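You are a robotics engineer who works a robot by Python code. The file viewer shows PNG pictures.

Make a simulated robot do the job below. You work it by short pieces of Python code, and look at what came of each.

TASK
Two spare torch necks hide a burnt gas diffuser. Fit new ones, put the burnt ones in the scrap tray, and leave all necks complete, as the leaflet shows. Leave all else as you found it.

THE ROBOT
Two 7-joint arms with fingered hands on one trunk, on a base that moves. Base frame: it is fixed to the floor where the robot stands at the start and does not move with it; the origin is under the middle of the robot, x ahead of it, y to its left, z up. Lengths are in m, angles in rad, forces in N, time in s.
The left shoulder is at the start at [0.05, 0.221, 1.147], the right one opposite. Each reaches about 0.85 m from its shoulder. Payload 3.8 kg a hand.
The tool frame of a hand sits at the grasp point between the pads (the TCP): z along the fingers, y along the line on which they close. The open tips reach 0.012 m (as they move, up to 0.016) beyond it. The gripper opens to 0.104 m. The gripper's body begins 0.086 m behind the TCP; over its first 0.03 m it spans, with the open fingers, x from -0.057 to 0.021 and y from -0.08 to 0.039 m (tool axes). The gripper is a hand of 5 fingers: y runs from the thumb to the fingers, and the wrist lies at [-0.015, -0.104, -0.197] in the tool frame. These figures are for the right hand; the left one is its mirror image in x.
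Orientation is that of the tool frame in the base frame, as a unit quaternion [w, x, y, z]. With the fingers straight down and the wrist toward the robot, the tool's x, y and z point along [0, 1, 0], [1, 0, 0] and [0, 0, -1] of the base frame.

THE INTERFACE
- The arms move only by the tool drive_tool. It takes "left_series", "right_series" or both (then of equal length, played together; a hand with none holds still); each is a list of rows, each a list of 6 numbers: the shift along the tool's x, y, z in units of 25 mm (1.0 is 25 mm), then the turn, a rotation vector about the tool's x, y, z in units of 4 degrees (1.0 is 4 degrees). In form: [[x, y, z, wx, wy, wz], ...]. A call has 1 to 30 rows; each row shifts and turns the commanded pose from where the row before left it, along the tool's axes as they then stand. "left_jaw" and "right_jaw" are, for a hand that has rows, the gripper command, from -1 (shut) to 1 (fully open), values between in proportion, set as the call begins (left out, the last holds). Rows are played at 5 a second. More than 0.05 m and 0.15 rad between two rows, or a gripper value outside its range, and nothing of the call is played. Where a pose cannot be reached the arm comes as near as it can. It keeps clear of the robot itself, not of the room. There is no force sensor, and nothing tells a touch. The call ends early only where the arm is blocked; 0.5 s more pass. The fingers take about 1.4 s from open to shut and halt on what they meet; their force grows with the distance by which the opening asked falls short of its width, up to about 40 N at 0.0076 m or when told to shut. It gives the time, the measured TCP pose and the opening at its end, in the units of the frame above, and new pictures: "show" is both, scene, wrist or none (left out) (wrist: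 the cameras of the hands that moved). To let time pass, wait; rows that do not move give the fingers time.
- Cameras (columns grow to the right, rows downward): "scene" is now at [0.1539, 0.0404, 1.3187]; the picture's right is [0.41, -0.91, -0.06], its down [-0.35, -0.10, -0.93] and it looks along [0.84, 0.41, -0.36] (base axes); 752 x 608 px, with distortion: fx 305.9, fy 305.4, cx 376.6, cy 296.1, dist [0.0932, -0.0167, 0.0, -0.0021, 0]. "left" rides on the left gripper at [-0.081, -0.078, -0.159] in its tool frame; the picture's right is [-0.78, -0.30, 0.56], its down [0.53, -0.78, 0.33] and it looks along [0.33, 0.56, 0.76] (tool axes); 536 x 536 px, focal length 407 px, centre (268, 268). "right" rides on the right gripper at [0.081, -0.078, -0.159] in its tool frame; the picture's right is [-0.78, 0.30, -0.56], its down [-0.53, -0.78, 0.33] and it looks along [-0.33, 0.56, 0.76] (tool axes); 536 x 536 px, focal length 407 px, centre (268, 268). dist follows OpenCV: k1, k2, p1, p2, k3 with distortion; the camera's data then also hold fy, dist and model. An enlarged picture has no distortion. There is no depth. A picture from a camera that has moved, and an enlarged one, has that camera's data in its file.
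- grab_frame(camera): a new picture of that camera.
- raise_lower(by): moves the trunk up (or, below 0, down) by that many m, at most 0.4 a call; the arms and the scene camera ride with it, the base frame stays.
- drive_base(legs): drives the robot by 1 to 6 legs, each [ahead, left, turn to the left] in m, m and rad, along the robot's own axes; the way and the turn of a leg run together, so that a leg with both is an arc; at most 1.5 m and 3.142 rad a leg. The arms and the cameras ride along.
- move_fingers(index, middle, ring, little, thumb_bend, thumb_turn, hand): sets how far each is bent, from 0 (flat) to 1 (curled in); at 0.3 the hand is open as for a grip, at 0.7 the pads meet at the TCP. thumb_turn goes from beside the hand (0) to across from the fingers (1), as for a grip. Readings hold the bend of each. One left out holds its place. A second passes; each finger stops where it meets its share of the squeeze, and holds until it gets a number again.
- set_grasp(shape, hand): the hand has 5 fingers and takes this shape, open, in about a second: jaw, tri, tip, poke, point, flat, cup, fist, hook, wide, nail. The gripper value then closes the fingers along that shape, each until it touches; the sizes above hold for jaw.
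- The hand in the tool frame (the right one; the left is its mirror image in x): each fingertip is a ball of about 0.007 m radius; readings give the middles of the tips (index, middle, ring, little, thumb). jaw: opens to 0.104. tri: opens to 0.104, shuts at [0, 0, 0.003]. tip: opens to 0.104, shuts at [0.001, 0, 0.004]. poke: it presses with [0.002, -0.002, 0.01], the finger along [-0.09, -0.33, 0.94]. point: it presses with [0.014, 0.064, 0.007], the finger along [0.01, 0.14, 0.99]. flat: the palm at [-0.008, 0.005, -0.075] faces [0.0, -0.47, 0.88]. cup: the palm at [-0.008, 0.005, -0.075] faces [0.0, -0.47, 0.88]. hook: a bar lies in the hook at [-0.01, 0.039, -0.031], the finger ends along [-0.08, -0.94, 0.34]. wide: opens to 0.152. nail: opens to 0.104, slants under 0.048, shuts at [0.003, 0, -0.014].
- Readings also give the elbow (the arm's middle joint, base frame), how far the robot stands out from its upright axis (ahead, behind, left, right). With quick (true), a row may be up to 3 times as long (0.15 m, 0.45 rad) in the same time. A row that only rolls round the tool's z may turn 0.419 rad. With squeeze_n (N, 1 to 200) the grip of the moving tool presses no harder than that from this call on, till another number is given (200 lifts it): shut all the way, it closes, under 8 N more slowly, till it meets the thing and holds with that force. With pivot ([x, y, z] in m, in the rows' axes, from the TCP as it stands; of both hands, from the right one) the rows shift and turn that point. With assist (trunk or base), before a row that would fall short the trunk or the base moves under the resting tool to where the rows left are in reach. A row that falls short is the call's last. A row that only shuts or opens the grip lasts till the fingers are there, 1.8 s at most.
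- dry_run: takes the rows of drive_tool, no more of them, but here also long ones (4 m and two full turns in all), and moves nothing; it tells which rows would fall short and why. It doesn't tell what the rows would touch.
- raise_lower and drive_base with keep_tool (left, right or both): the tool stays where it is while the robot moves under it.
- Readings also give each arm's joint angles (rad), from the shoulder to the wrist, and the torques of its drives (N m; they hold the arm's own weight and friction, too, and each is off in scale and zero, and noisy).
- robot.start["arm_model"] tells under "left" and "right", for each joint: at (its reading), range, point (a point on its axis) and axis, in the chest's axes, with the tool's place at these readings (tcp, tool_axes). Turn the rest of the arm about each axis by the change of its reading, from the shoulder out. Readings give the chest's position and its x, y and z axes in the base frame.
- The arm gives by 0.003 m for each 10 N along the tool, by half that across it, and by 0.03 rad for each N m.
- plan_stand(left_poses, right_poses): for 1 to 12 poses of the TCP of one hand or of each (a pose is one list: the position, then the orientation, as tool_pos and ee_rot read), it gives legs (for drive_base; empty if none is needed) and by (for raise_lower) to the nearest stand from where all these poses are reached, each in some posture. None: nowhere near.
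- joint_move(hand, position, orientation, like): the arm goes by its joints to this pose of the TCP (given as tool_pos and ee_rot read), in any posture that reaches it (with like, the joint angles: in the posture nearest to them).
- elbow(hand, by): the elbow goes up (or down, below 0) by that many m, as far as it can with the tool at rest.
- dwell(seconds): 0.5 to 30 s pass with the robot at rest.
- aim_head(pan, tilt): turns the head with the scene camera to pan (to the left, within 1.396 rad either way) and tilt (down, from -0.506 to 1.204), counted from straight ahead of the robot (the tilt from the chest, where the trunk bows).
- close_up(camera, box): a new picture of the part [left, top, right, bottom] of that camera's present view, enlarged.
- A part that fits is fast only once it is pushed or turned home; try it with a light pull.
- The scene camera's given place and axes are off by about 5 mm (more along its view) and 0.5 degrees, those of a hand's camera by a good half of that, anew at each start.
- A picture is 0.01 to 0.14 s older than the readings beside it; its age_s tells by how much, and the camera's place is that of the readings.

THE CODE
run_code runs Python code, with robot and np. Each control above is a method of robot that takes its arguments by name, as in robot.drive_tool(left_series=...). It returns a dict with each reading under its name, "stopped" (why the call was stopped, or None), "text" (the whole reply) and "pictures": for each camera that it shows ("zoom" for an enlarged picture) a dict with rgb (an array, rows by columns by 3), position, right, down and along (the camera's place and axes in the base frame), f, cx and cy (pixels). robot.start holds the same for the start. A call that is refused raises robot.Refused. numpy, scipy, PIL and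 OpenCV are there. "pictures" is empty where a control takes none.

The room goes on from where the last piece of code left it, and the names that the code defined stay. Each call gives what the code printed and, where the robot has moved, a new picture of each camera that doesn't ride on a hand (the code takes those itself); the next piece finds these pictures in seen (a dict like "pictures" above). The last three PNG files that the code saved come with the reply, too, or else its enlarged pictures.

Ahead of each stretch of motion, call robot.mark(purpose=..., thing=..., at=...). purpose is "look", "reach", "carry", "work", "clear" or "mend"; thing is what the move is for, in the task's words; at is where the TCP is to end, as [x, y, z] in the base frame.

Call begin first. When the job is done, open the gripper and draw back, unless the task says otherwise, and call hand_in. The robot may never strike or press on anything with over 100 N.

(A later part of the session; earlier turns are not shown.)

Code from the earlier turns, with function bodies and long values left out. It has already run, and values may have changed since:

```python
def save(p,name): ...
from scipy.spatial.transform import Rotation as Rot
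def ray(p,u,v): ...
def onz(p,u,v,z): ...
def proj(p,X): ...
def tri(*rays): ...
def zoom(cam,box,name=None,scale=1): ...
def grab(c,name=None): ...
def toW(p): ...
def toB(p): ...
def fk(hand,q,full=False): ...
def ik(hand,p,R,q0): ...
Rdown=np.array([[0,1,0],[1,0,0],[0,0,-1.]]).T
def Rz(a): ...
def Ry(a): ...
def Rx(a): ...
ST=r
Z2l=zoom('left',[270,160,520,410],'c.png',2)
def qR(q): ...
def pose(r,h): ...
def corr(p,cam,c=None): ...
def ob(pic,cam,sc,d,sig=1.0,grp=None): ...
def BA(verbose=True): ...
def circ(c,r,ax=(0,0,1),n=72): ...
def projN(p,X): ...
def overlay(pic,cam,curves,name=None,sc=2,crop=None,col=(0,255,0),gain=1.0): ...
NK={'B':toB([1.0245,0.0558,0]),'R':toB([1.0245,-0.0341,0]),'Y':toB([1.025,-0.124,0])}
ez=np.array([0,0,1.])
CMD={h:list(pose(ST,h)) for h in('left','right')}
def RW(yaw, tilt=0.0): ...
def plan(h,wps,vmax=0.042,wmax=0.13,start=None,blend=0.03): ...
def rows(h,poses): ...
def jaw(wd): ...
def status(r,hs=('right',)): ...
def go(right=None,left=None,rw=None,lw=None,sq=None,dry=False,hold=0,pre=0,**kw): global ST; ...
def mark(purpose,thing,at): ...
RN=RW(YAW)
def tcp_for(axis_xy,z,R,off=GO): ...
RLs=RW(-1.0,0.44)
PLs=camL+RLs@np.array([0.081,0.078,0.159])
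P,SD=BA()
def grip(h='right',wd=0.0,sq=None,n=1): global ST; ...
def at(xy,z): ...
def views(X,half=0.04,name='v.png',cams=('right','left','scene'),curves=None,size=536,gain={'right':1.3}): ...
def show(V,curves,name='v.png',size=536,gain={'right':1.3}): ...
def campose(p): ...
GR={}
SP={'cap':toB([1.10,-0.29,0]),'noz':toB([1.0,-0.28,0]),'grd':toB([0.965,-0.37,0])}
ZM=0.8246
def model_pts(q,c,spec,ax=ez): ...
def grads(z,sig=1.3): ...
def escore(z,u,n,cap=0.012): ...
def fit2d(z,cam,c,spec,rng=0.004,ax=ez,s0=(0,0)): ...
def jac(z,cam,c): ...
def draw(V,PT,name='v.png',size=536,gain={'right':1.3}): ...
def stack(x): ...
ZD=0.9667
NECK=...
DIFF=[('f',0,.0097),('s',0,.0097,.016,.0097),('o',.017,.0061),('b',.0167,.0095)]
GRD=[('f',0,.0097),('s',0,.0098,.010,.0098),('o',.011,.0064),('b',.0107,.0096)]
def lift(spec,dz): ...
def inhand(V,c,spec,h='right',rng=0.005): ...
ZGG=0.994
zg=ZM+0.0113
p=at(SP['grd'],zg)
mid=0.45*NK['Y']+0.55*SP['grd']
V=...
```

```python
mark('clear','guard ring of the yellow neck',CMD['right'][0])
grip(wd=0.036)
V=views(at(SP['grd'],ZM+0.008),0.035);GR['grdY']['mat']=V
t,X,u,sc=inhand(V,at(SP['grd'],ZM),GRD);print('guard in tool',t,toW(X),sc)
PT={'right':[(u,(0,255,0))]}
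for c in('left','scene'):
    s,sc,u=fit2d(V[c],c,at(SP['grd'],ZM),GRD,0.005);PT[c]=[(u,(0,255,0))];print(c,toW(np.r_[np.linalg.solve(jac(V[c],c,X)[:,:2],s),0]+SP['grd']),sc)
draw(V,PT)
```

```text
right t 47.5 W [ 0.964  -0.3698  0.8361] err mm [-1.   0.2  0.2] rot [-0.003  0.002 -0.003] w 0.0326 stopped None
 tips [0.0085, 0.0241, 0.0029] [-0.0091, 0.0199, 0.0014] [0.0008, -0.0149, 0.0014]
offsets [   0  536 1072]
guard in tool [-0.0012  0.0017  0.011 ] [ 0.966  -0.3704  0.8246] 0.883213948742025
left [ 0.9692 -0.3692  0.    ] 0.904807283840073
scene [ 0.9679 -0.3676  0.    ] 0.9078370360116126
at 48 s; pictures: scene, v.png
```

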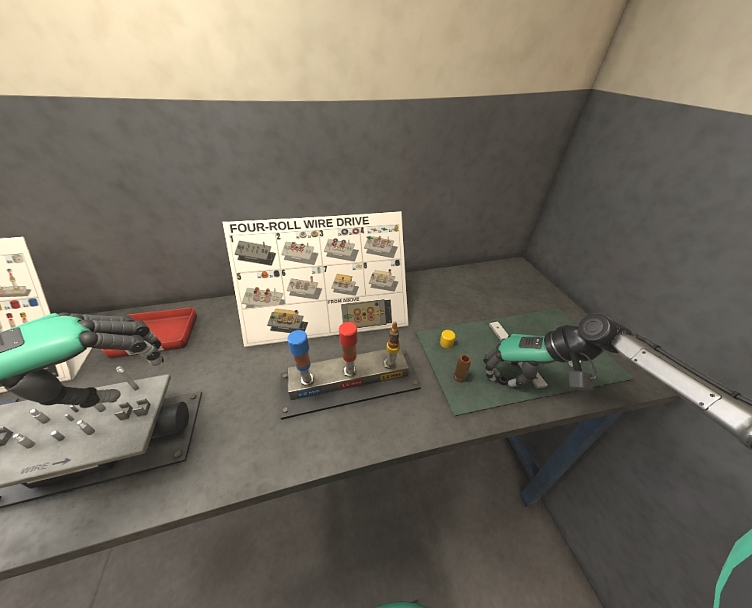

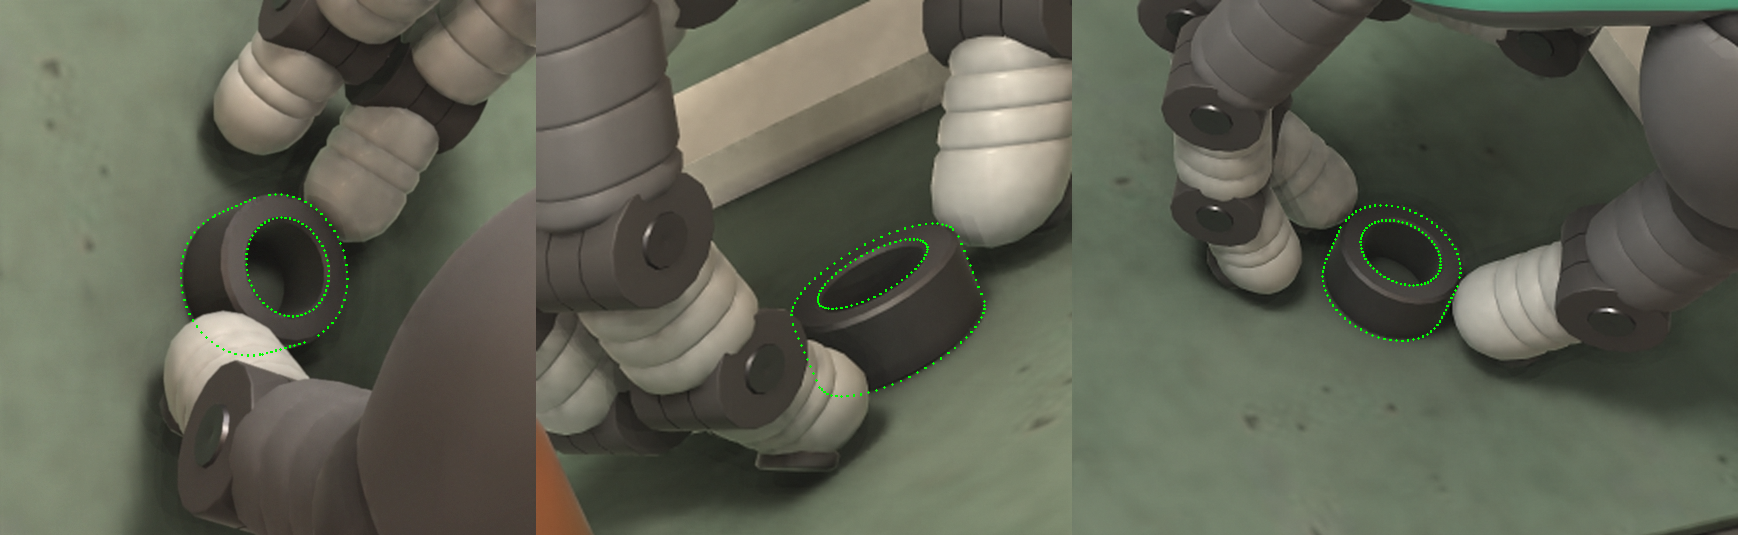

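```python
GR['grdY']['xy']=toB([0.966,-0.3704,0]);GR['capY']['xy']=toB([1.1002,-0.292,0]);GR['nozY']['xy']=toB([0.9975,-0.28,0])
def wq(R):
    q=Rot.from_matrix(R).as_quat();return [float(q[3]),float(q[0]),float(q[1]),float(q[2])]
def pz(pw,R): return [float(x) for x in toB(pw)]+wq(R)
for px in [(60,265),(345,72),(443,262),(128,453)]: print('tray rim',toW(onz(corr(Z2l,'left'),px[0]/2,px[1]/2,0.85)))
print(robot.plan_stand(left_poses=[pz([1.275,0.39,0.85],RW(0.2,0.15)),pz([1.027,-0.124,1.04],RW(-0.8)),pz([1.027,-0.124,0.98],RW(-0.8)),pz(toW(PLs),RLs)],right_poses=[pz([1.027,0.056,1.07],RN),pz([1.053,-0.578,0.838],RW(0.1)),pz([0.966,-0.37,0.838],RN)]))
cW=toW(ST['chest position']);print(cW)
for cu,cz,pit in [(cW[0]+0.03,1.175,0.122),(cW[0]+0.036,1.152,0.141)]:
    Rc=Ry(pit);print(cu,cz)
    for hand,n,p,yaw,tilt in [('right','blue hi',(1.026,0.056,1.075),0.8,0),('right','blue',(1.026,0.056,0.98),0.8,0),('right','yel',(1.027,-0.124,1.07),0.8,0),('right','grd',(0.966,-0.37,0.838),0.8,0),('right','diff',(1.053,-0.578,0.838),0.1,0),('left','yel',(1.027,-0.124,1.04),-0.8,0),('left','blue',(1.027,0.056,1.04),-0.8,0),('left','sb',toW(PLs),-1,0.44),('left','tray',(1.275,0.39,0.85),0.2,0.15)]:
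        R=Rz(yaw)@Ry(-tilt)@Rdown
        q,e,er=ik(hand,Rc.T@(np.array(p)-[cu,cW[1],cz]),Rc.T@R,np.array(ST[hand+'_joint angles']))
        pts=fk(hand,q,True)[2]
        print('  ',hand,n,np.round(q,2),round(e,4),round(er,3),'elbow',Rc@pts[3]+[cu,cW[1],cz],'wrist',Rc@pts[5]+[cu,cW[1],cz])
```

```text
tray rim [1.3531 0.4842 0.85  ]
tray rim [1.348  0.3309 0.85  ]
tray rim [1.239 0.337 0.85 ]
tray rim [1.2456 0.4901 0.85  ]
{'stopped': None, 'text': 'legs: [[0.075, 0.0, 0.0]]\nby: -0.2', 'legs': [[0.075, 0.0, 0.0]], 'by': -0.2, 'pictures': {}}
[0.5037 0.0345 1.2849]
0.5336767398235476 1.175
   right blue hi [ 1.16  0.2  -0.64  1.8   0.86 -1.76  0.21] 0.0 0.0 elbow [ 0.8346 -0.2284  1.0439] wrist [ 0.964  -0.0295  1.2723]
   right blue [ 0.9   0.22 -0.64  1.85  0.7  -1.63  0.12] 0.0 0.0 elbow [ 0.7933 -0.2321  0.9817] wrist [ 0.964  -0.0295  1.1773]
   right yel [ 1.04  0.7  -0.43  1.92  1.23 -1.68 -0.  ] 0.0 0.0 elbow [ 0.7723 -0.3657  1.0506] wrist [ 0.9649 -0.2095  1.2673]
   right grd [-0.1   1.12  0.18  1.73  1.59 -1.12 -0.84] 0.0 0.0 elbow [ 0.5748 -0.4517  1.0445] wrist [ 0.9039 -0.4554  1.0353]
   right diff [ 0.59  1.06 -0.17  0.95  1.38 -1.03 -0.65] 0.0 0.0 elbow [ 0.6659 -0.4384  1.0515] wrist [ 0.9505 -0.6033  1.0353]
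   left yel [ 1.11 -0.2  -0.7   1.5   0.51 -1.67  0.19] 0.0 0.0 elbow [0.8217 0.1781 1.0348] wrist [ 0.9651 -0.0385  1.2372]
   left blue [ 0.99  0.24 -0.51  1.88  0.81 -1.78  0.08] 0.0 0.0 elbow [0.808  0.3123 1.0036] wrist [0.9651 0.1415 1.2372]
   left sb [ 0.25  0.91  0.3   2.17  1.72 -1.3  -0.47] 0.0 0.0 elbow [0.6237 0.4917 1.0033] wrist [0.8742 0.4158 1.2033]
   left tray [ 1.06  0.34 -0.29  0.75  0.31 -0.87  0.18] 0.0 0.0 elbow [0.8142 0.3458 1.0292] wrist [1.1419 0.3785 1.0294]
0.5396767398235476 1.152
   right blue hi [ 1.24  0.2  -0.63  1.79  0.9  -1.79  0.24] 0.0 0.0 elbow [ 0.8477 -0.2269  1.0357] wrist [ 0.964  -0.0295  1.2723]
   right blue [ 0.97  0.22 -0.64  1.87  0.74 -1.68  0.15] 0.0 0.0 elbow [ 0.8084 -0.2319  0.9693] wrist [ 0.964  -0.0295  1.1773]
   right yel [ 1.12  0.7  -0.43  1.92  1.27 -1.72  0.02] 0.0 0.0 elbow [ 0.7856 -0.3652  1.0392] wrist [ 0.9649 -0.2095  1.2673]
   right grd [-0.11  1.1   0.28  1.78  1.57 -1.19 -0.8 ] 0.0 0.0 elbow [ 0.5751 -0.4503  1.018 ] wrist [ 0.9039 -0.4554  1.0353]
   right diff [ 0.57  1.11 -0.14  1.03  1.4  -1.06 -0.61] 0.0 0.0 elbow [ 0.6612 -0.446   1.0367] wrist [ 0.9505 -0.6033  1.0353]
   left yel [ 1.18 -0.21 -0.7   1.5   0.54 -1.72  0.22] 0.0 0.0 elbow [0.8338 0.176  1.0246] wrist [ 0.9651 -0.0385  1.2372]
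   left blue [ 1.06  0.24 -0.51  1.89  0.84 -1.82  0.12] 0.0 0.0 elbow [0.8231 0.3111 0.9932] wrist [0.9651 0.1415 1.2372]
   left sb [ 0.32  0.95  0.31  2.18  1.76 -1.32 -0.42] 0.0 0.0 elbow [0.6354 0.499  0.9923] wrist [0.8742 0.4158 1.2033]
   left tray [ 1.06  0.36 -0.27  0.87  0.3  -0.95  0.19] 0.0 0.0 elbow [0.8148 0.3524 1.001 ] wrist [1.1419 0.3785 1.0294]
at 48 s; pictures: scene
```

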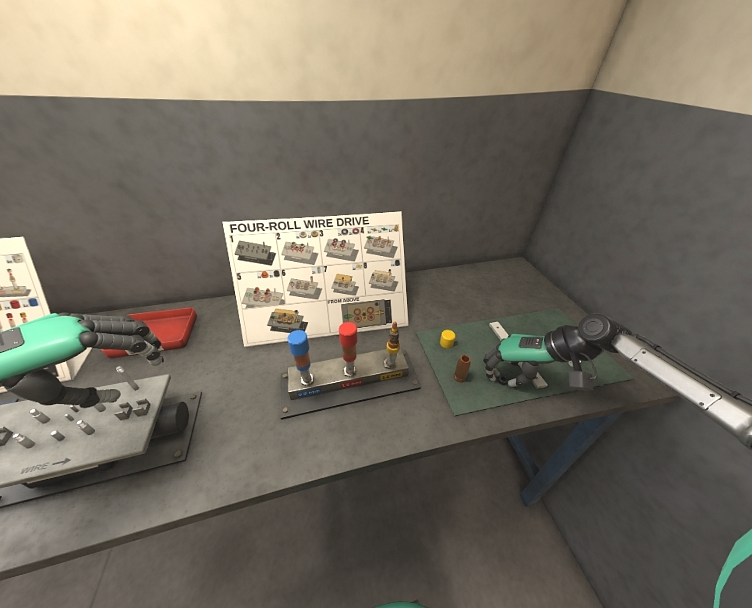

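```python
RLn=RW(-0.8)
r=go(left=[(at(NK['Y'],1.07),RLn),(at(NK['Y'],0.98),RLn)],dry=True)
r=go(left=[(toB([1.15,0.40,1.0]),RW(0.2,0.15)),(toB([1.275,0.41,0.85]),RW(0.2,0.15))],dry=True)
r=go(left=[(toB([1.15,0.40,1.0]),RW(0.2,0.3)),(toB([1.275,0.40,0.85]),RW(0.2,0.3))],dry=True)
```

```text
13 rows: every row is in reach
left fingertips at the last pose, as now bent (base frame): [[1.042, 0.148, 0.976], [1.051, 0.162, 0.977], [1.06, 0.175, 0.98], [1.068, 0.188, 0.992], [0.993, 0.183, 0.977]]
16 rows: left hand would fall short: row 15, 16 (row 15: the arm is stretched; short by 0.04 m and 0.0 rad; the last pose is in reach with the trunk moved by -0.2 m; with assist the robot looks for a place from which the rows are in reach)
left fingertips at the last pose, as now bent (base frame): [[1.138, 0.757, 0.85], [1.131, 0.772, 0.851], [1.124, 0.787, 0.855], [1.117, 0.8, 0.867], [1.083, 0.735, 0.842]]
16 rows: left hand would fall short: row 15, 16 (row 15: the arm is stretched; short by 0.023 m and 0.0 rad; the last pose is in reach with the trunk moved by -0.15 m; with assist the robot looks for a place from which the rows are in reach)
left fingertips at the last pose, as now bent (base frame): [[1.141, 0.747, 0.854], [1.133, 0.763, 0.856], [1.126, 0.777, 0.859], [1.117, 0.789, 0.871], [1.086, 0.727, 0.838]]
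at 48 s; pictures: scene
```

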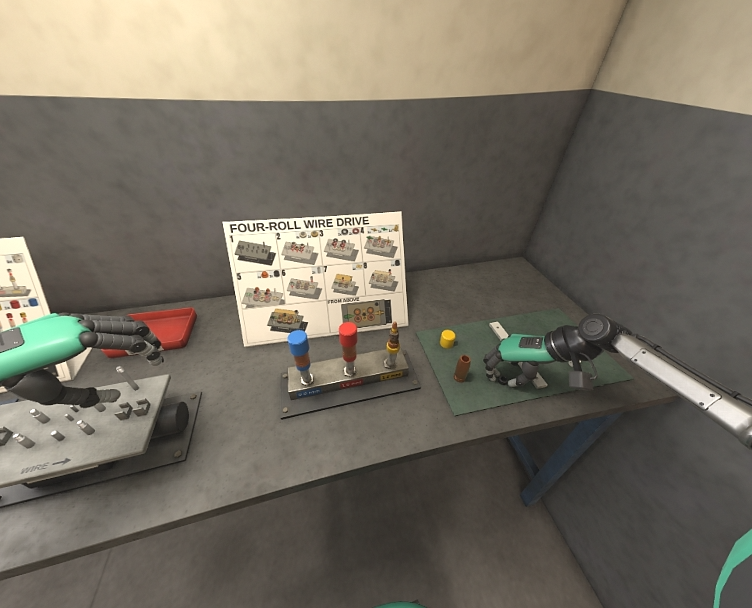

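```python
RD=RW(0.1)
DN=P['dn']*[1,1,0];DF=P['df']*[1,1,0]
p=at(DN,0.875);mark('reach','new gas diffuser',p)
go(right=[(at(SP['grd'],0.865),RN,0.015),(at(0.75*SP['grd']+0.25*DN,0.885),RW(0.65),0.03),(at(DN,0.885),RD,0.035),(p,RD,0.02)],rw=0.04)
V=views(at(DN,ZM+0.008),0.04,cams=('right','scene'))
t,X,u,sc=inhand(V,at(DN,ZM),DIFF,rng=0.006);print('diff in tool',t,toW(X),toW(DN),sc)
draw(V,{'right':[(u,(0,255,0))]})
```

```text
right t 50.1 W [ 0.9771 -0.5551  0.8767] err mm [-1.  -0.5  1.7] rot [-0.002 -0.001 -0.002] w 0.041 stopped None
offsets [  0 536]
diff in tool [ 0.     -0.0016  0.0527] [ 0.9756 -0.5539  0.8246] [ 0.9781 -0.5546  0.    ] 1.745678417704006
at 50 s; pictures: scene, v.png
```

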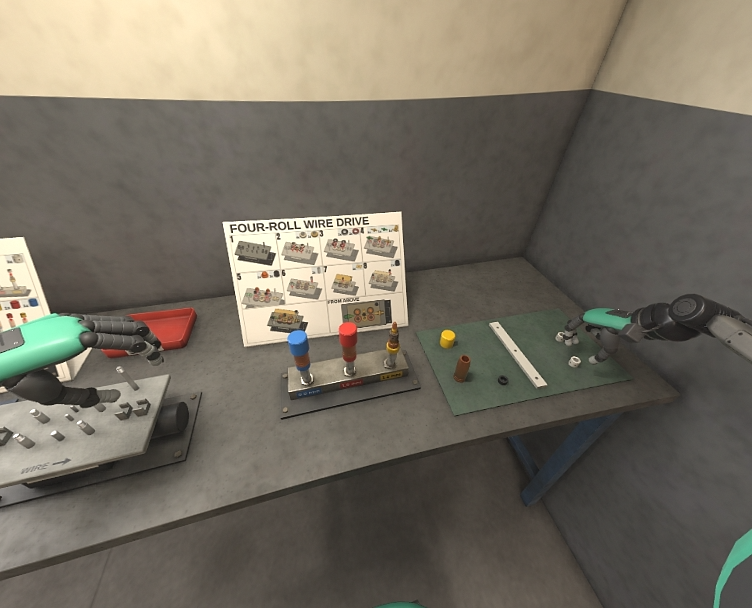

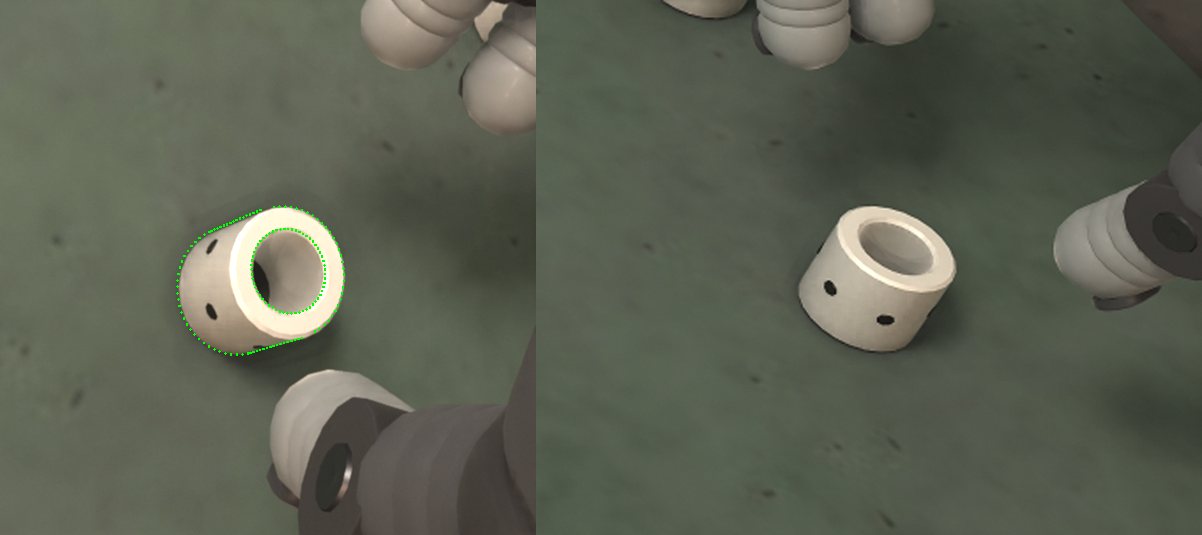

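```python
pc,Mc=campose(grab('left'));pt,Rt=pose(ST,'left');ML=Rt.T@Mc;print(ML,Rt.T@(pc-pt))
ML=np.array([[-0.7775,0.5333,0.3334],[-0.2964,-0.7782,0.5536],[0.5547,0.3317,0.7632]])
ZDG=0.9815
p=at(NK['Y'],ZDG);mark('reach','burnt diffuser of the yellow neck',p)
r=robot.set_grasp(shape='tri',hand='left')
go(left=[(at(NK['Y'],1.07),RLn),(at(NK['Y'],1.02),RLn,0.022),(p,RLn,0.014)],lw=0.042)
V=views(at(NK['Y'],0.975),0.04,cams=('left','scene'))
t,X,u,sc=inhand(V,at(NK['Y'],ZD),DIFF+NECK,'left');print('diff in tool',t,toW(X),sc)
draw(V,{'left':[(u,(0,255,0))]});print(ST['left_fingertips'],ST['left_joint angles'],toW(ST['left_elbow']))
```

```text
[[-0.7771  0.534   0.3329]
 [-0.2965 -0.7773  0.5549]
 [ 0.5551  0.3324  0.7625]] [-0.0815 -0.0782 -0.1609]
left t 54.7 W [ 1.026  -0.1237  0.9813] err mm [-1.   0.1 -0.2] rot [ 0.    -0.002 -0.005] w 0.0406 stopped None
offsets [  0 536]
diff in tool [0.003  0.0009 0.0155] [ 1.0288 -0.1226  0.9667] 1.1031872407704764
[[-0.0092, 0.0279, 0.0042], [0.0096, 0.028, 0.0035], [0.025, -0.007, -0.0548], [0.0367, -0.0079, -0.0616], [0.0003, -0.0293, 0.0029]] [0.965, 0.005, -1.073, 1.326, 0.653, -1.171, 0.265] [0.7851 0.2337 1.1246]
at 55 s; pictures: scene, v.png
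```

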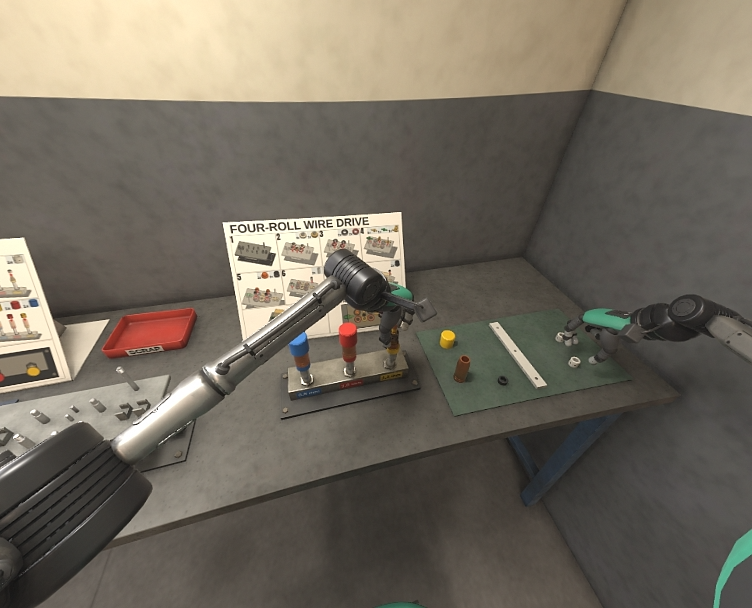

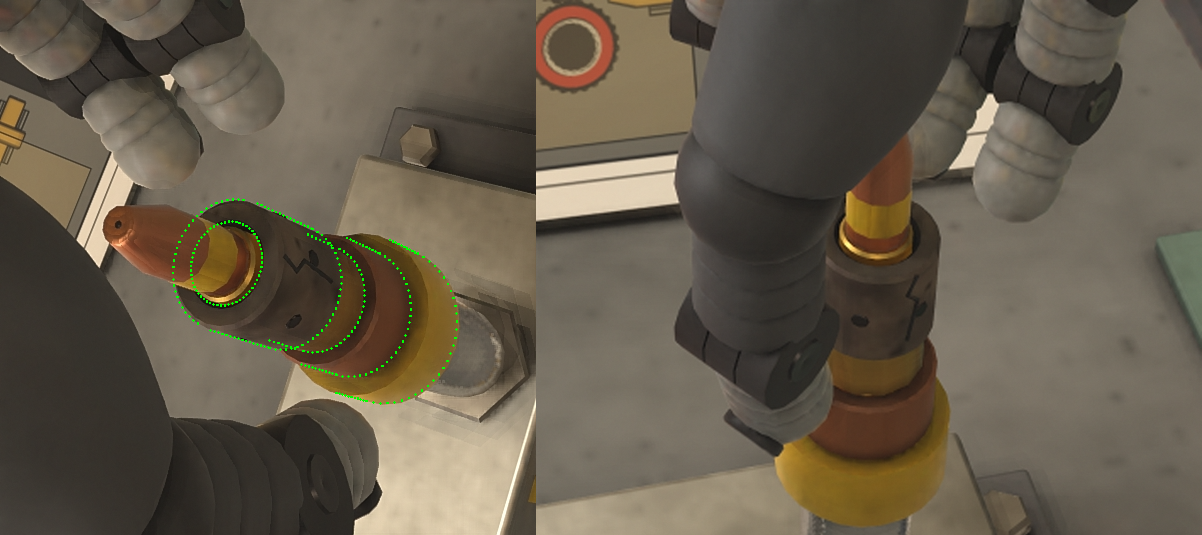

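```python
pL=CMD['left'][0]+RLn@np.array([0.002,0.0005,-0.0005])
go(left=[(pL,RLn,0.004)],lw=0.0,sq=10,hold=4)
print(ST['left_fingertips'])
V=views(at(NK['Y'],0.975),0.04,cams=('left','scene'))
```

```text
left t 56.4 W [ 1.0273 -0.1238  0.9818] err mm [-1.4 -1.  -0.2] rot [-0.001 -0.002 -0.005] w 0.0093 stopped None
[[-0.0091, 0.0114, 0.0048], [0.0086, 0.0097, 0.0048], [0.0255, -0.0067, -0.0559], [0.0363, -0.008, -0.0621], [-0.0003, -0.0163, 0.0028]]
offsets [  0 536]
at 56 s; pictures: scene, v.png
```

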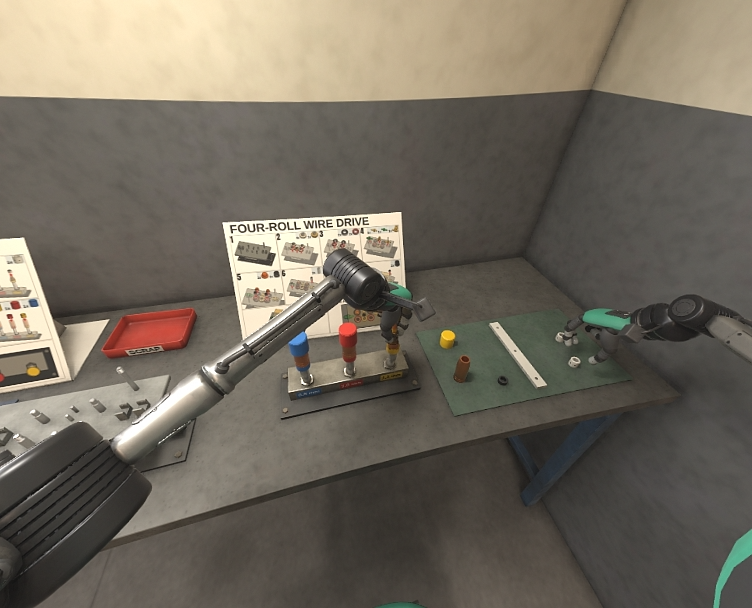

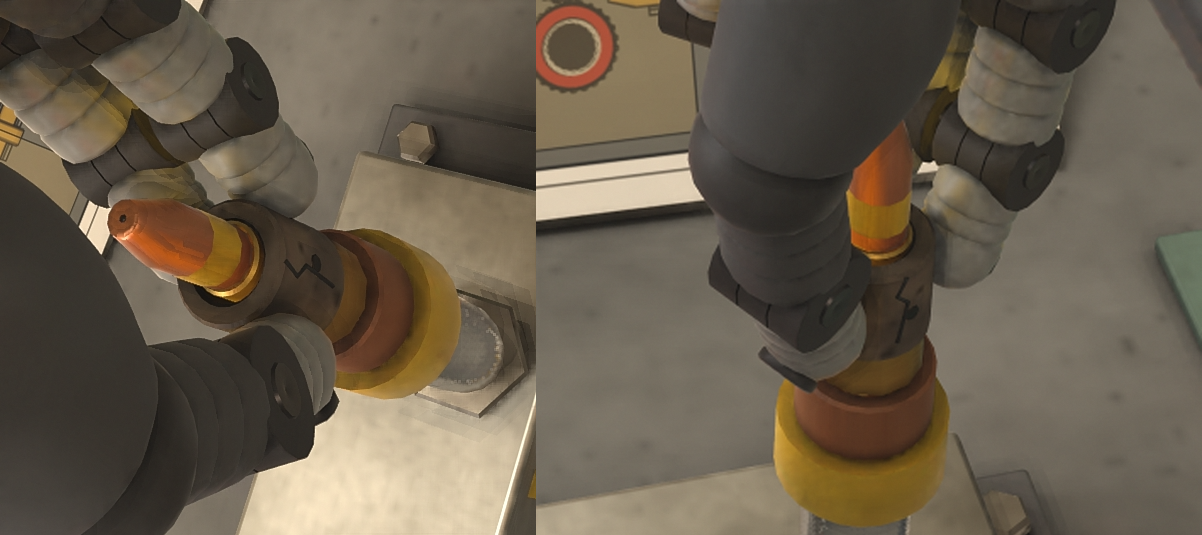

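```python
p1=pL+RLn@np.array([0,0.001,0])+0.018*ez
mark('work','burnt diffuser of the yellow neck',p1+0.04*ez)
go(left=[(pL+RLn@np.array([0,0.001,0])+0.003*ez,RLn,0.004),(p1,RLn,0.006)])
V=views(at(NK['Y'],0.985),0.04,cams=('left','scene'));print(ST['left_fingertips'])
```

```text
left t 57.9 W [ 1.0274 -0.1233  1.0006] err mm [-2.   0.2  0.6] rot [-0.001 -0.002 -0.005] w 0.0078 stopped None
offsets [  0 536]
[[-0.0096, 0.0105, 0.0046], [0.0083, 0.0097, 0.0028], [0.0251, -0.0051, -0.0646], [0.0371, -0.0063, -0.0702], [0.0001, -0.0149, 0.0028]]
at 58 s; pictures: scene, v.png
```

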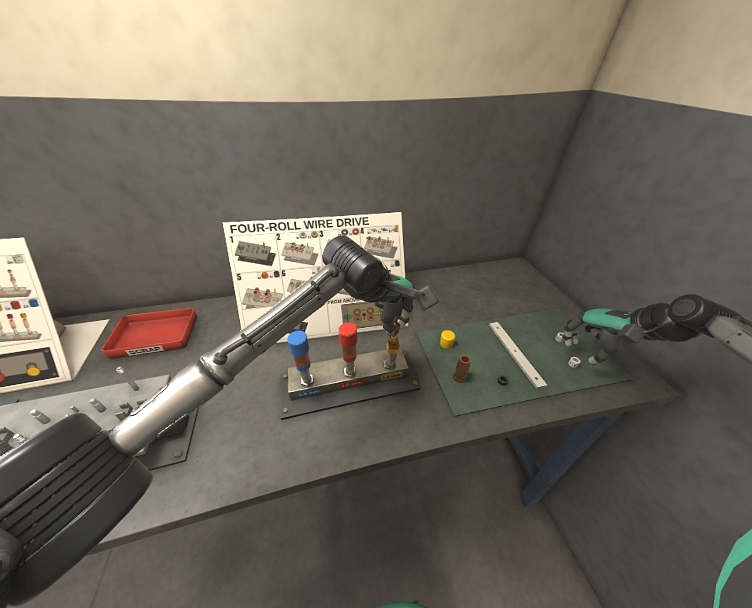

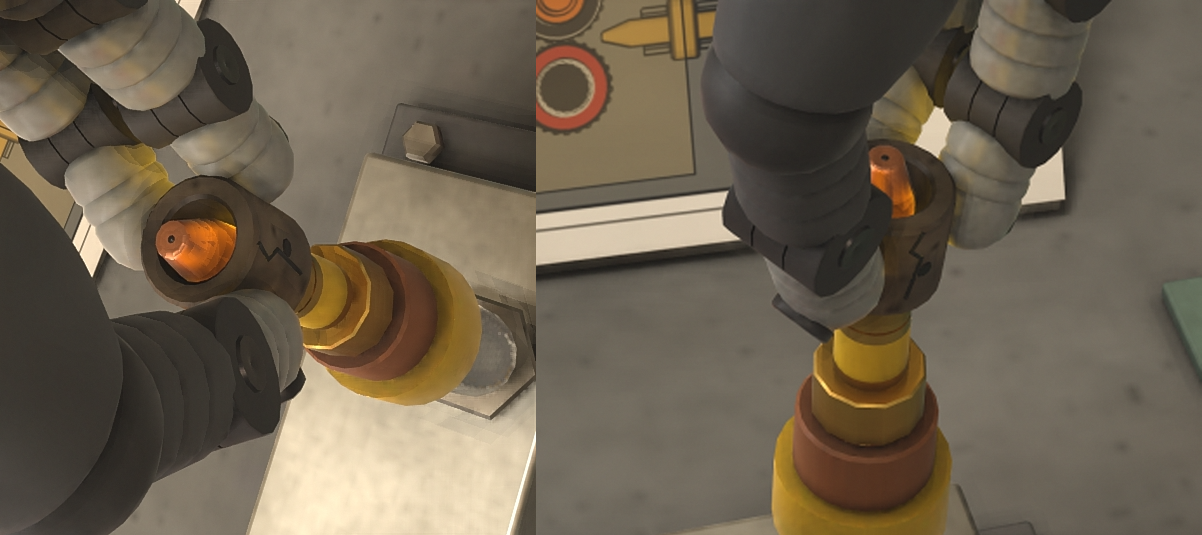

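```python
RT=RW(0.2,0.25);pT=toB([1.292,0.43,0.847])
mark('carry','burnt diffuser to the scrap tray',pT)
wp=[(at(p1,1.035),RLn,0.012),(at(p1,1.065),RLn,0.025),(toB([1.07,0.20,1.075]),RW(-0.3,0.1)),(toB([1.15,0.37,1.05]),RW(0.1,0.2)),(toB([1.255,0.43,1.0]),RT)]
go(left=wp,dry=True)
go(left=wp)
print(ST['left_fingertips'],toW(ST['left_elbow']))
L=grab('left','left.png')
```

```text
21 rows: every row is in reach
left fingertips at the last pose, as now bent (base frame): [[1.099, 0.759, 0.997], [1.09, 0.775, 0.999], [1.055, 0.775, 1.061], [1.048, 0.784, 1.066], [1.073, 0.756, 0.993]]
left t 62.6 W [1.2548 0.4302 1.0035] err mm [-0.2  0.2  3.5] rot [-0.001  0.006 -0.001] w 0.0072 stopped None
[[-0.008, 0.0101, 0.0042], [0.009, 0.01, 0.0034], [0.0242, -0.0042, -0.0673], [0.0364, -0.0045, -0.0711], [0.0001, -0.0149, 0.0028]] [0.7754 0.3899 1.1718]
at 63 s; pictures: scene, left.png
```

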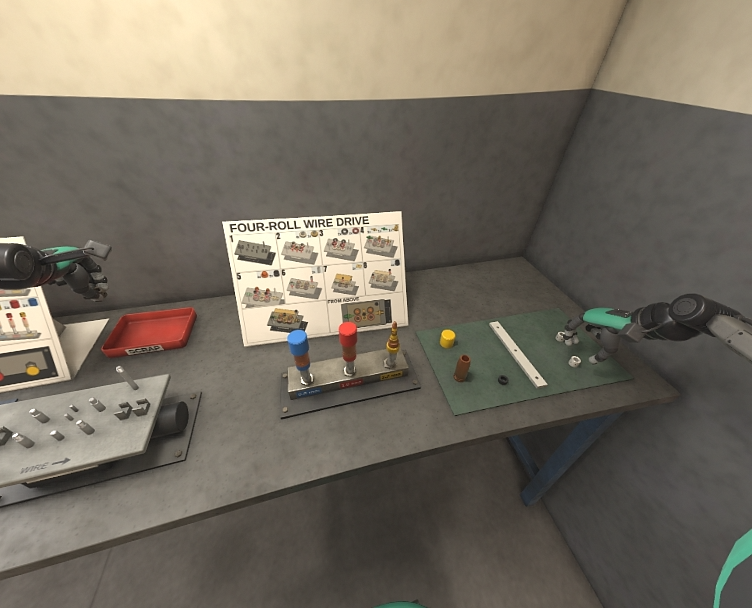

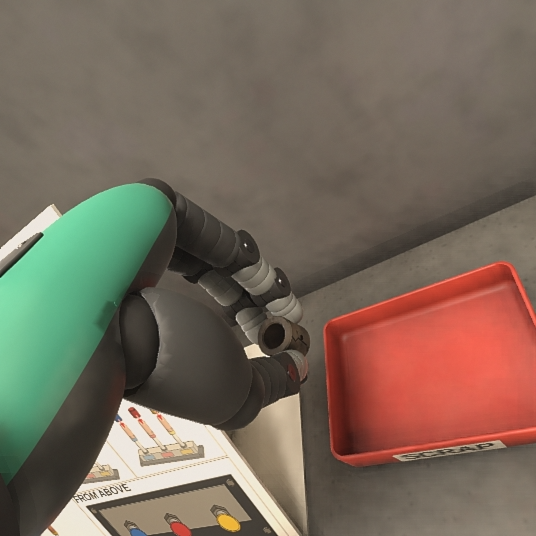

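```python
r=robot.raise_lower(by=-0.10,keep_tool='right');ST=r
status(r,('left','right'));print(toW(r['chest position']),r['chest axes'],r['robot x, y, heading'],toW(r['left_elbow']),toW(r['right_elbow']))
L=grab('left','left.png')
```

```text
left t 64.8 W [1.254  0.4296 0.9007] err mm [ -1.   -0.4 -99.3] rot [-0.002  0.    -0.001] w 0.0068 stopped None
right t 64.8 W [ 0.9775 -0.5545  0.8777] err mm [-0.5  0.1  2.7] rot [-0.004 -0.001  0.001] w 0.041 stopped None
[0.5262 0.0341 1.184 ] [[0.952, 0.2868, -0.107], [-0.2884, 0.9575, 0.0001], [0.1025, 0.0308, 0.9943]] [0.4954, 0.1796, 0.293] [0.7823 0.3867 1.0258] [ 0.5664 -0.4675  1.0967]
at 65 s; pictures: scene, left.png
```

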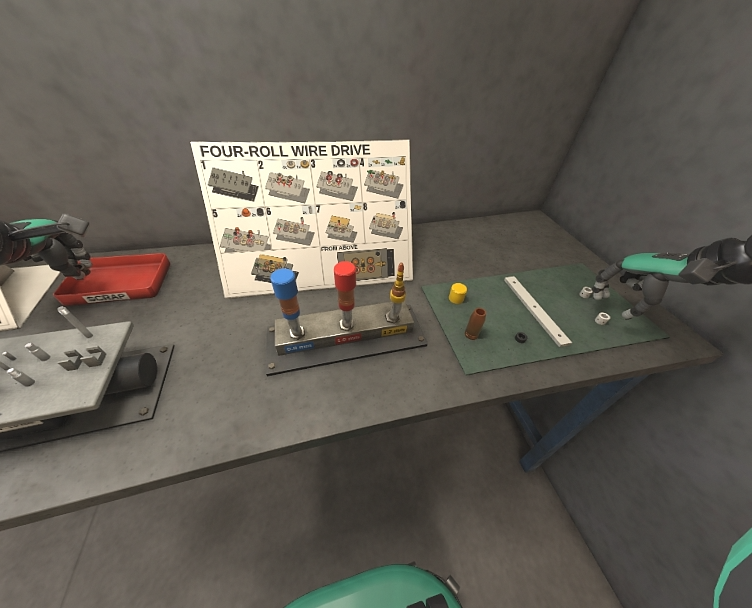

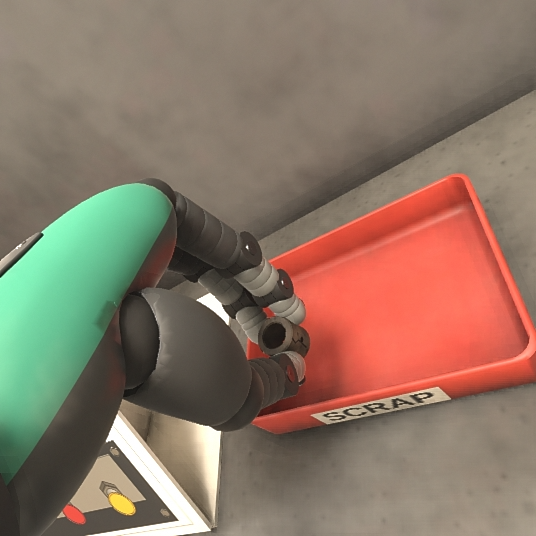

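```python
CMD['left'][0]=CMD['left'][0]-0.10*ez
pT=toB([1.29,0.43,0.848])
wp=[(toB([1.288,0.43,0.875]),RT,0.02),(pT,RT,0.01)]
r=go(left=wp,dry=True)
if 'every row is in reach' in r['text']:
    go(left=wp);print(ST['left_fingertips'],ST['left_joint angles'])
    V=views(pT,0.06,cams=('left','scene'))
```

```text
7 rows: every row is in reach
left fingertips at the last pose, as now bent (base frame): [[1.132, 0.769, 0.845], [1.124, 0.785, 0.846], [1.089, 0.785, 0.91], [1.082, 0.795, 0.915], [1.106, 0.767, 0.841]]
left t 66.6 W [1.2919 0.4286 0.8473] err mm [ 1.9 -1.4 -0.7] rot [-0.002  0.    -0.001] w 0.0082 stopped None
[[-0.009, 0.0099, 0.0033], [0.0091, 0.0098, 0.0031], [0.0242, -0.0042, -0.0673], [0.0364, -0.0045, -0.0711], [0.0017, -0.0154, 0.0033]] [1.208, 0.316, -0.328, 0.368, 0.428, -0.56, 0.014]
offsets [  0 536]
at 67 s; pictures: scene, v.png
```

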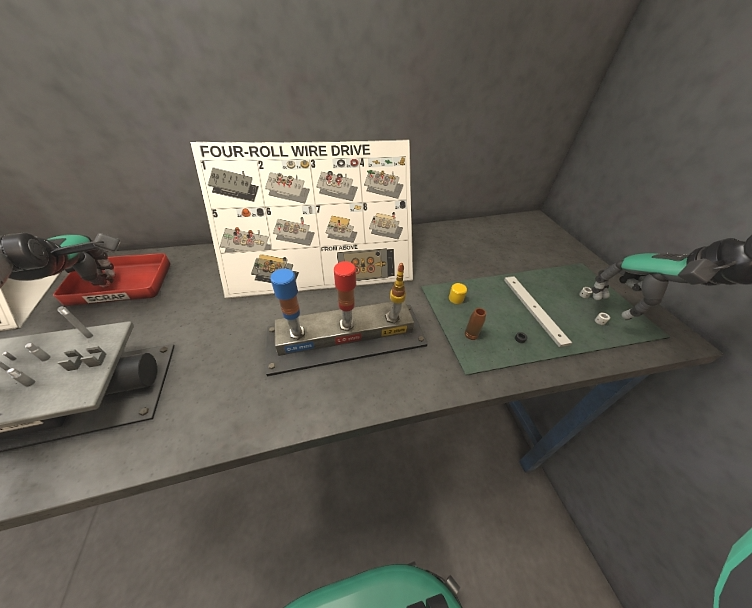

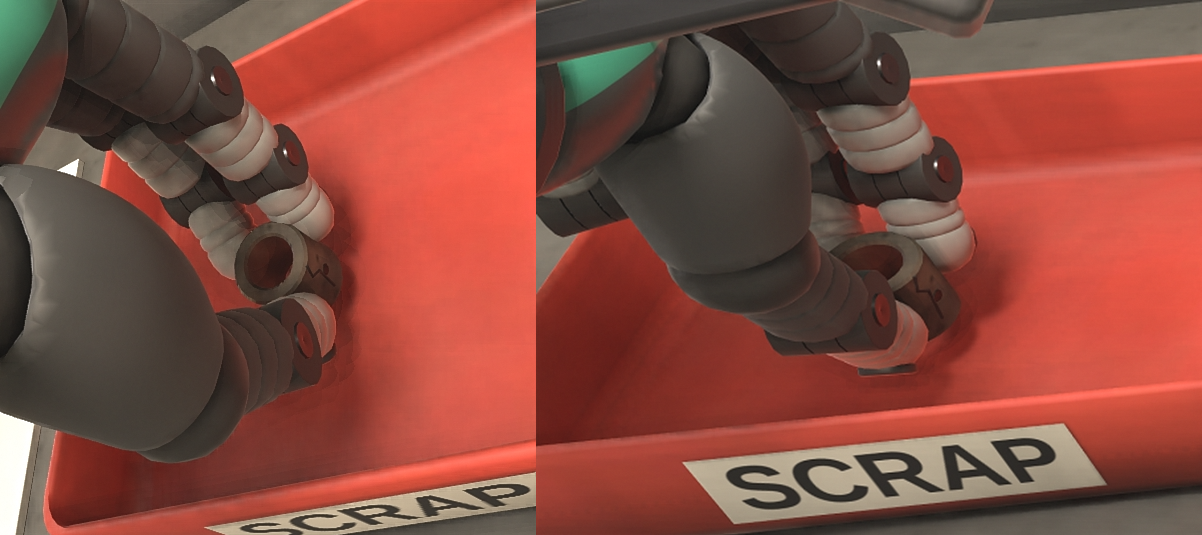

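```python
mark('clear','burnt diffuser in the scrap tray',PLs)
grip('left',wd=0.033)
Vt=views(pT,0.06,name='w.png',cams=('left','scene'))
RLs=RW(-1.0,0.48)
go(left=[(toB([1.28,0.43,0.89]),RT,0.02),(toB([1.22,0.42,1.0]),RT),(toB([1.10,0.35,1.07]),RW(-0.3,0.35)),(PLs,RLs)])
print(ST['left_joint angles'],toW(ST['left_elbow']))
V=views(at(NK['Y'],0.975),0.045,cams=('left','scene'),size=700)
```

```text
left t 68.3 W [1.292  0.4287 0.8469] err mm [ 2.  -1.3 -1.1] rot [-0.     0.002 -0.001] w 0.0319 stopped None
 tips [-0.0091, 0.0239, 0.0047] [0.0094, 0.0231, 0.0041] [0.0003, -0.0253, 0.0029]
offsets [  0 536]
left t 72.2 W [0.9584 0.2574 1.0665] err mm [ 0.5  0.  -2.9] rot [-0.001 -0.005  0.001] w 0.0319 stopped None
[0.3, 0.682, 0.305, 2.152, 1.588, -1.442, -0.515] [0.6305 0.4502 0.9646]
offsets [  0 700]
at 72 s; pictures: scene, w.png, v.png
```

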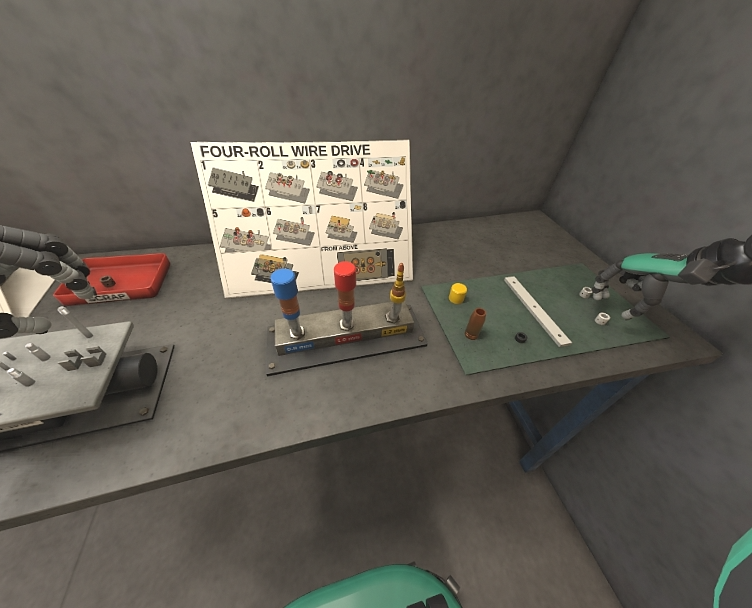

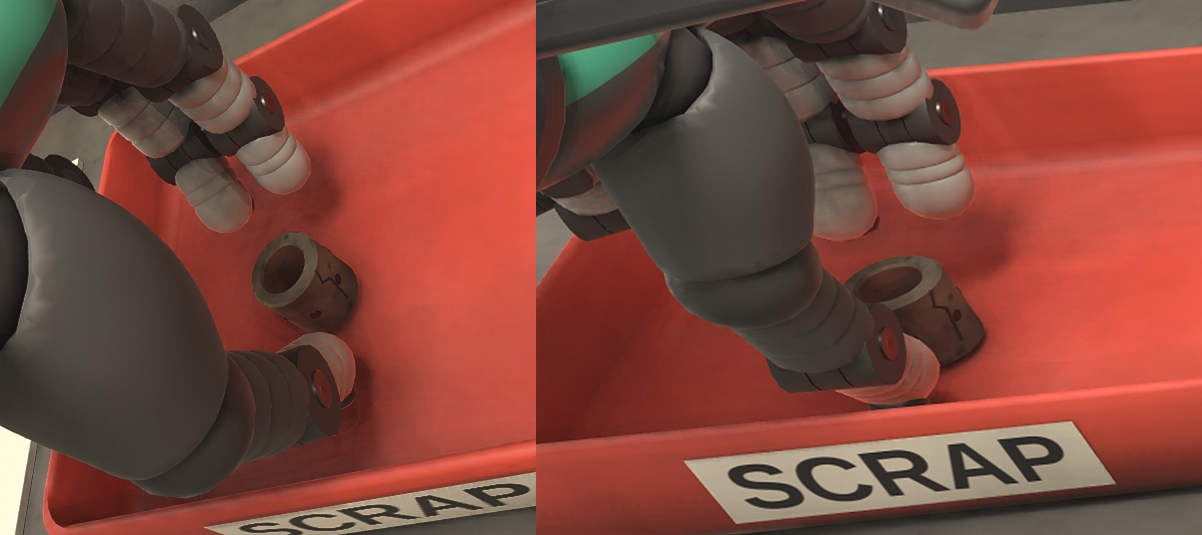

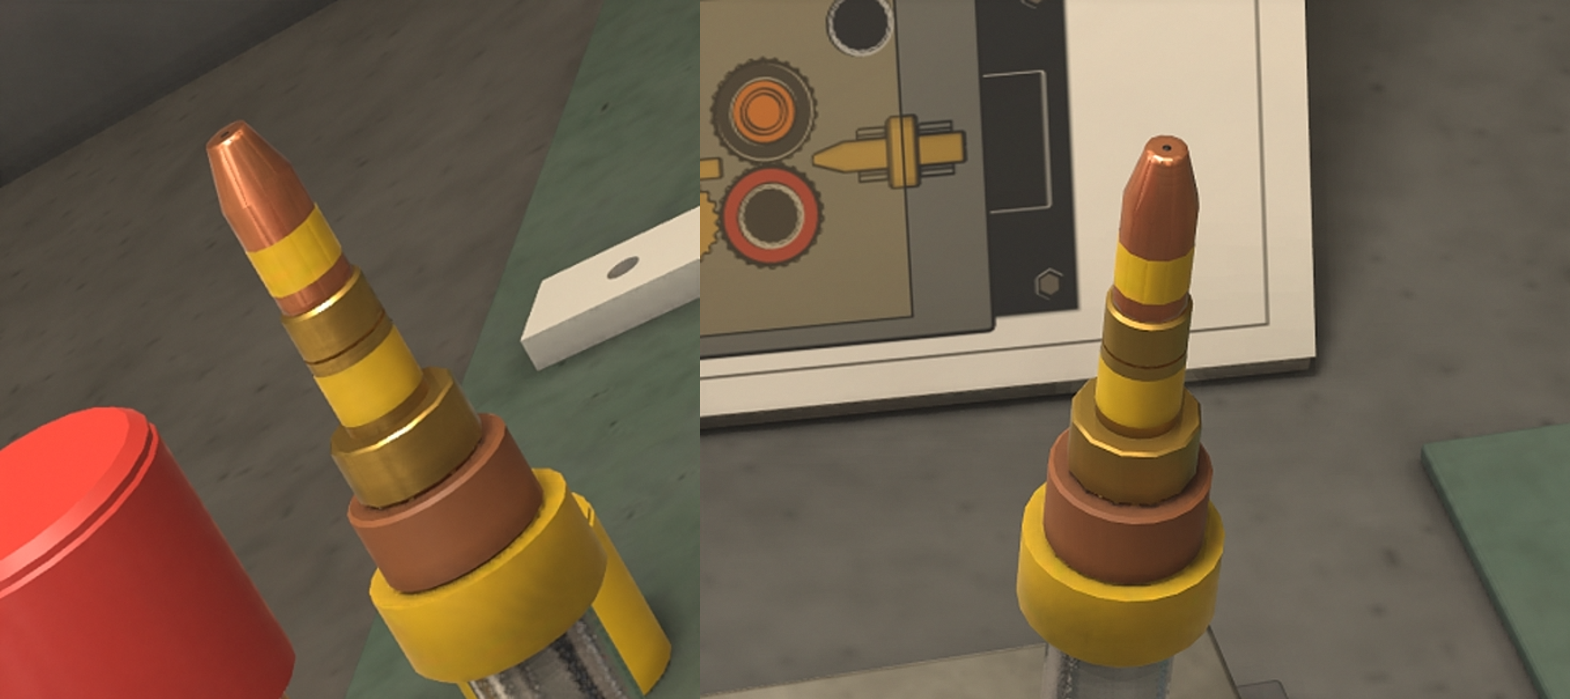

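```python
Vneck=V
V=views(at(DN,ZM+0.008),0.04,cams=('right',))
t,X,u,sc=inhand(V,at(DN,ZM),DIFF,rng=0.006);print('diff in tool',t,toW(X),sc)
want=np.array([0,-0.0015,0.0160])
p=CMD['right'][0]+RD@(t-want);print(toW(p))
p[2]=max(p[2],ZM+0.0145)
mark('reach','new gas diffuser',p)
go(right=[(p+0.015*ez,RD,0.014),(p,RD,0.008)])
V=views(at(DN,ZM+0.008),0.035,cams=('right','scene'))
t,X,u,sc=inhand(V,at(DN,ZM),DIFF,rng=0.006);print('diff in tool',t,toW(X),sc)
draw(V,{'right':[(u,(0,255,0))]});print(ST['right_fingertips'])
```

```text
offsets [0]
diff in tool [ 0.0001 -0.002   0.0527] [ 0.9756 -0.5539  0.8246] 1.7186996869077042
[ 0.9776 -0.5545  0.8383]
right t 73.5 W [ 0.9774 -0.5561  0.8411] err mm [-0.2 -1.6  2. ] rot [-0.002 -0.001  0.001] w 0.041 stopped None
offsets [  0 536]
diff in tool [ 0.0002 -0.0006  0.0186] [ 0.9767 -0.5563  0.8246] 1.7138208601171347
[[0.0088, 0.0268, 0.0039], [-0.0084, 0.0271, 0.0046], [-0.0252, -0.0065, -0.056], [-0.0368, -0.0075, -0.0614], [-0.0002, -0.0277, 0.0031]]
at 73 s; pictures: scene, v.png
```

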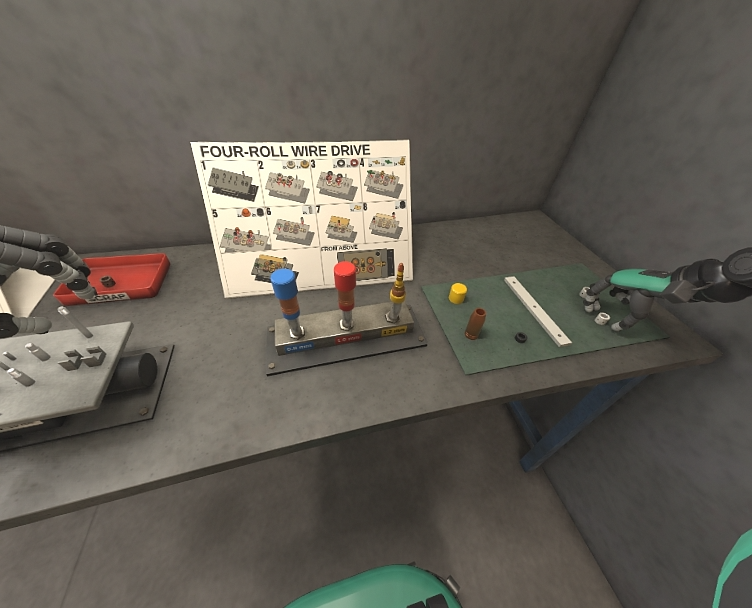

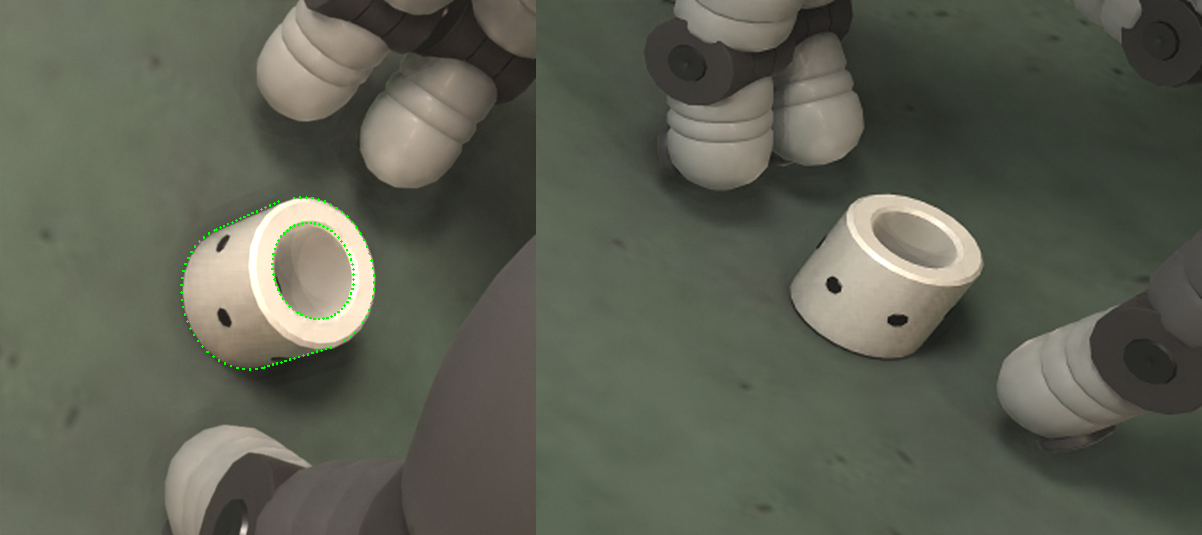

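```python
p=CMD['right'][0]+RD@np.array([0,0.0007,0.0015])
go(right=[(p,RD,0.004)],rw=0.0,sq=10,hold=4);print(ST['right_fingertips'])
V=views(at(DN,ZM+0.008),0.035,cams=('right','scene'))
t,X,u,sc=inhand(V,at(DN,ZM),DIFF,rng=0.006);print('diff in tool',t,toW(X),sc)
GR['dN']=dict(z=p[2],t=t)
draw(V,{'right':[(u,(0,255,0))]})
```

```text
right t 76.5 W [ 0.9766 -0.555   0.8396] err mm [-1.7 -0.5  2. ] rot [-0.002 -0.001  0.001] w 0.0106 stopped None
[[0.0089, 0.0088, 0.0034], [-0.0088, 0.0122, 0.0019], [-0.0246, -0.0062, -0.0641], [-0.036, -0.0072, -0.0699], [-0.0011, -0.0154, 0.0036]]
offsets [  0 536]
diff in tool [-0.0009 -0.0022  0.0155] [ 0.9748 -0.5561  0.8246] 1.0622450648986266
at 77 s; pictures: scene, v.png
```

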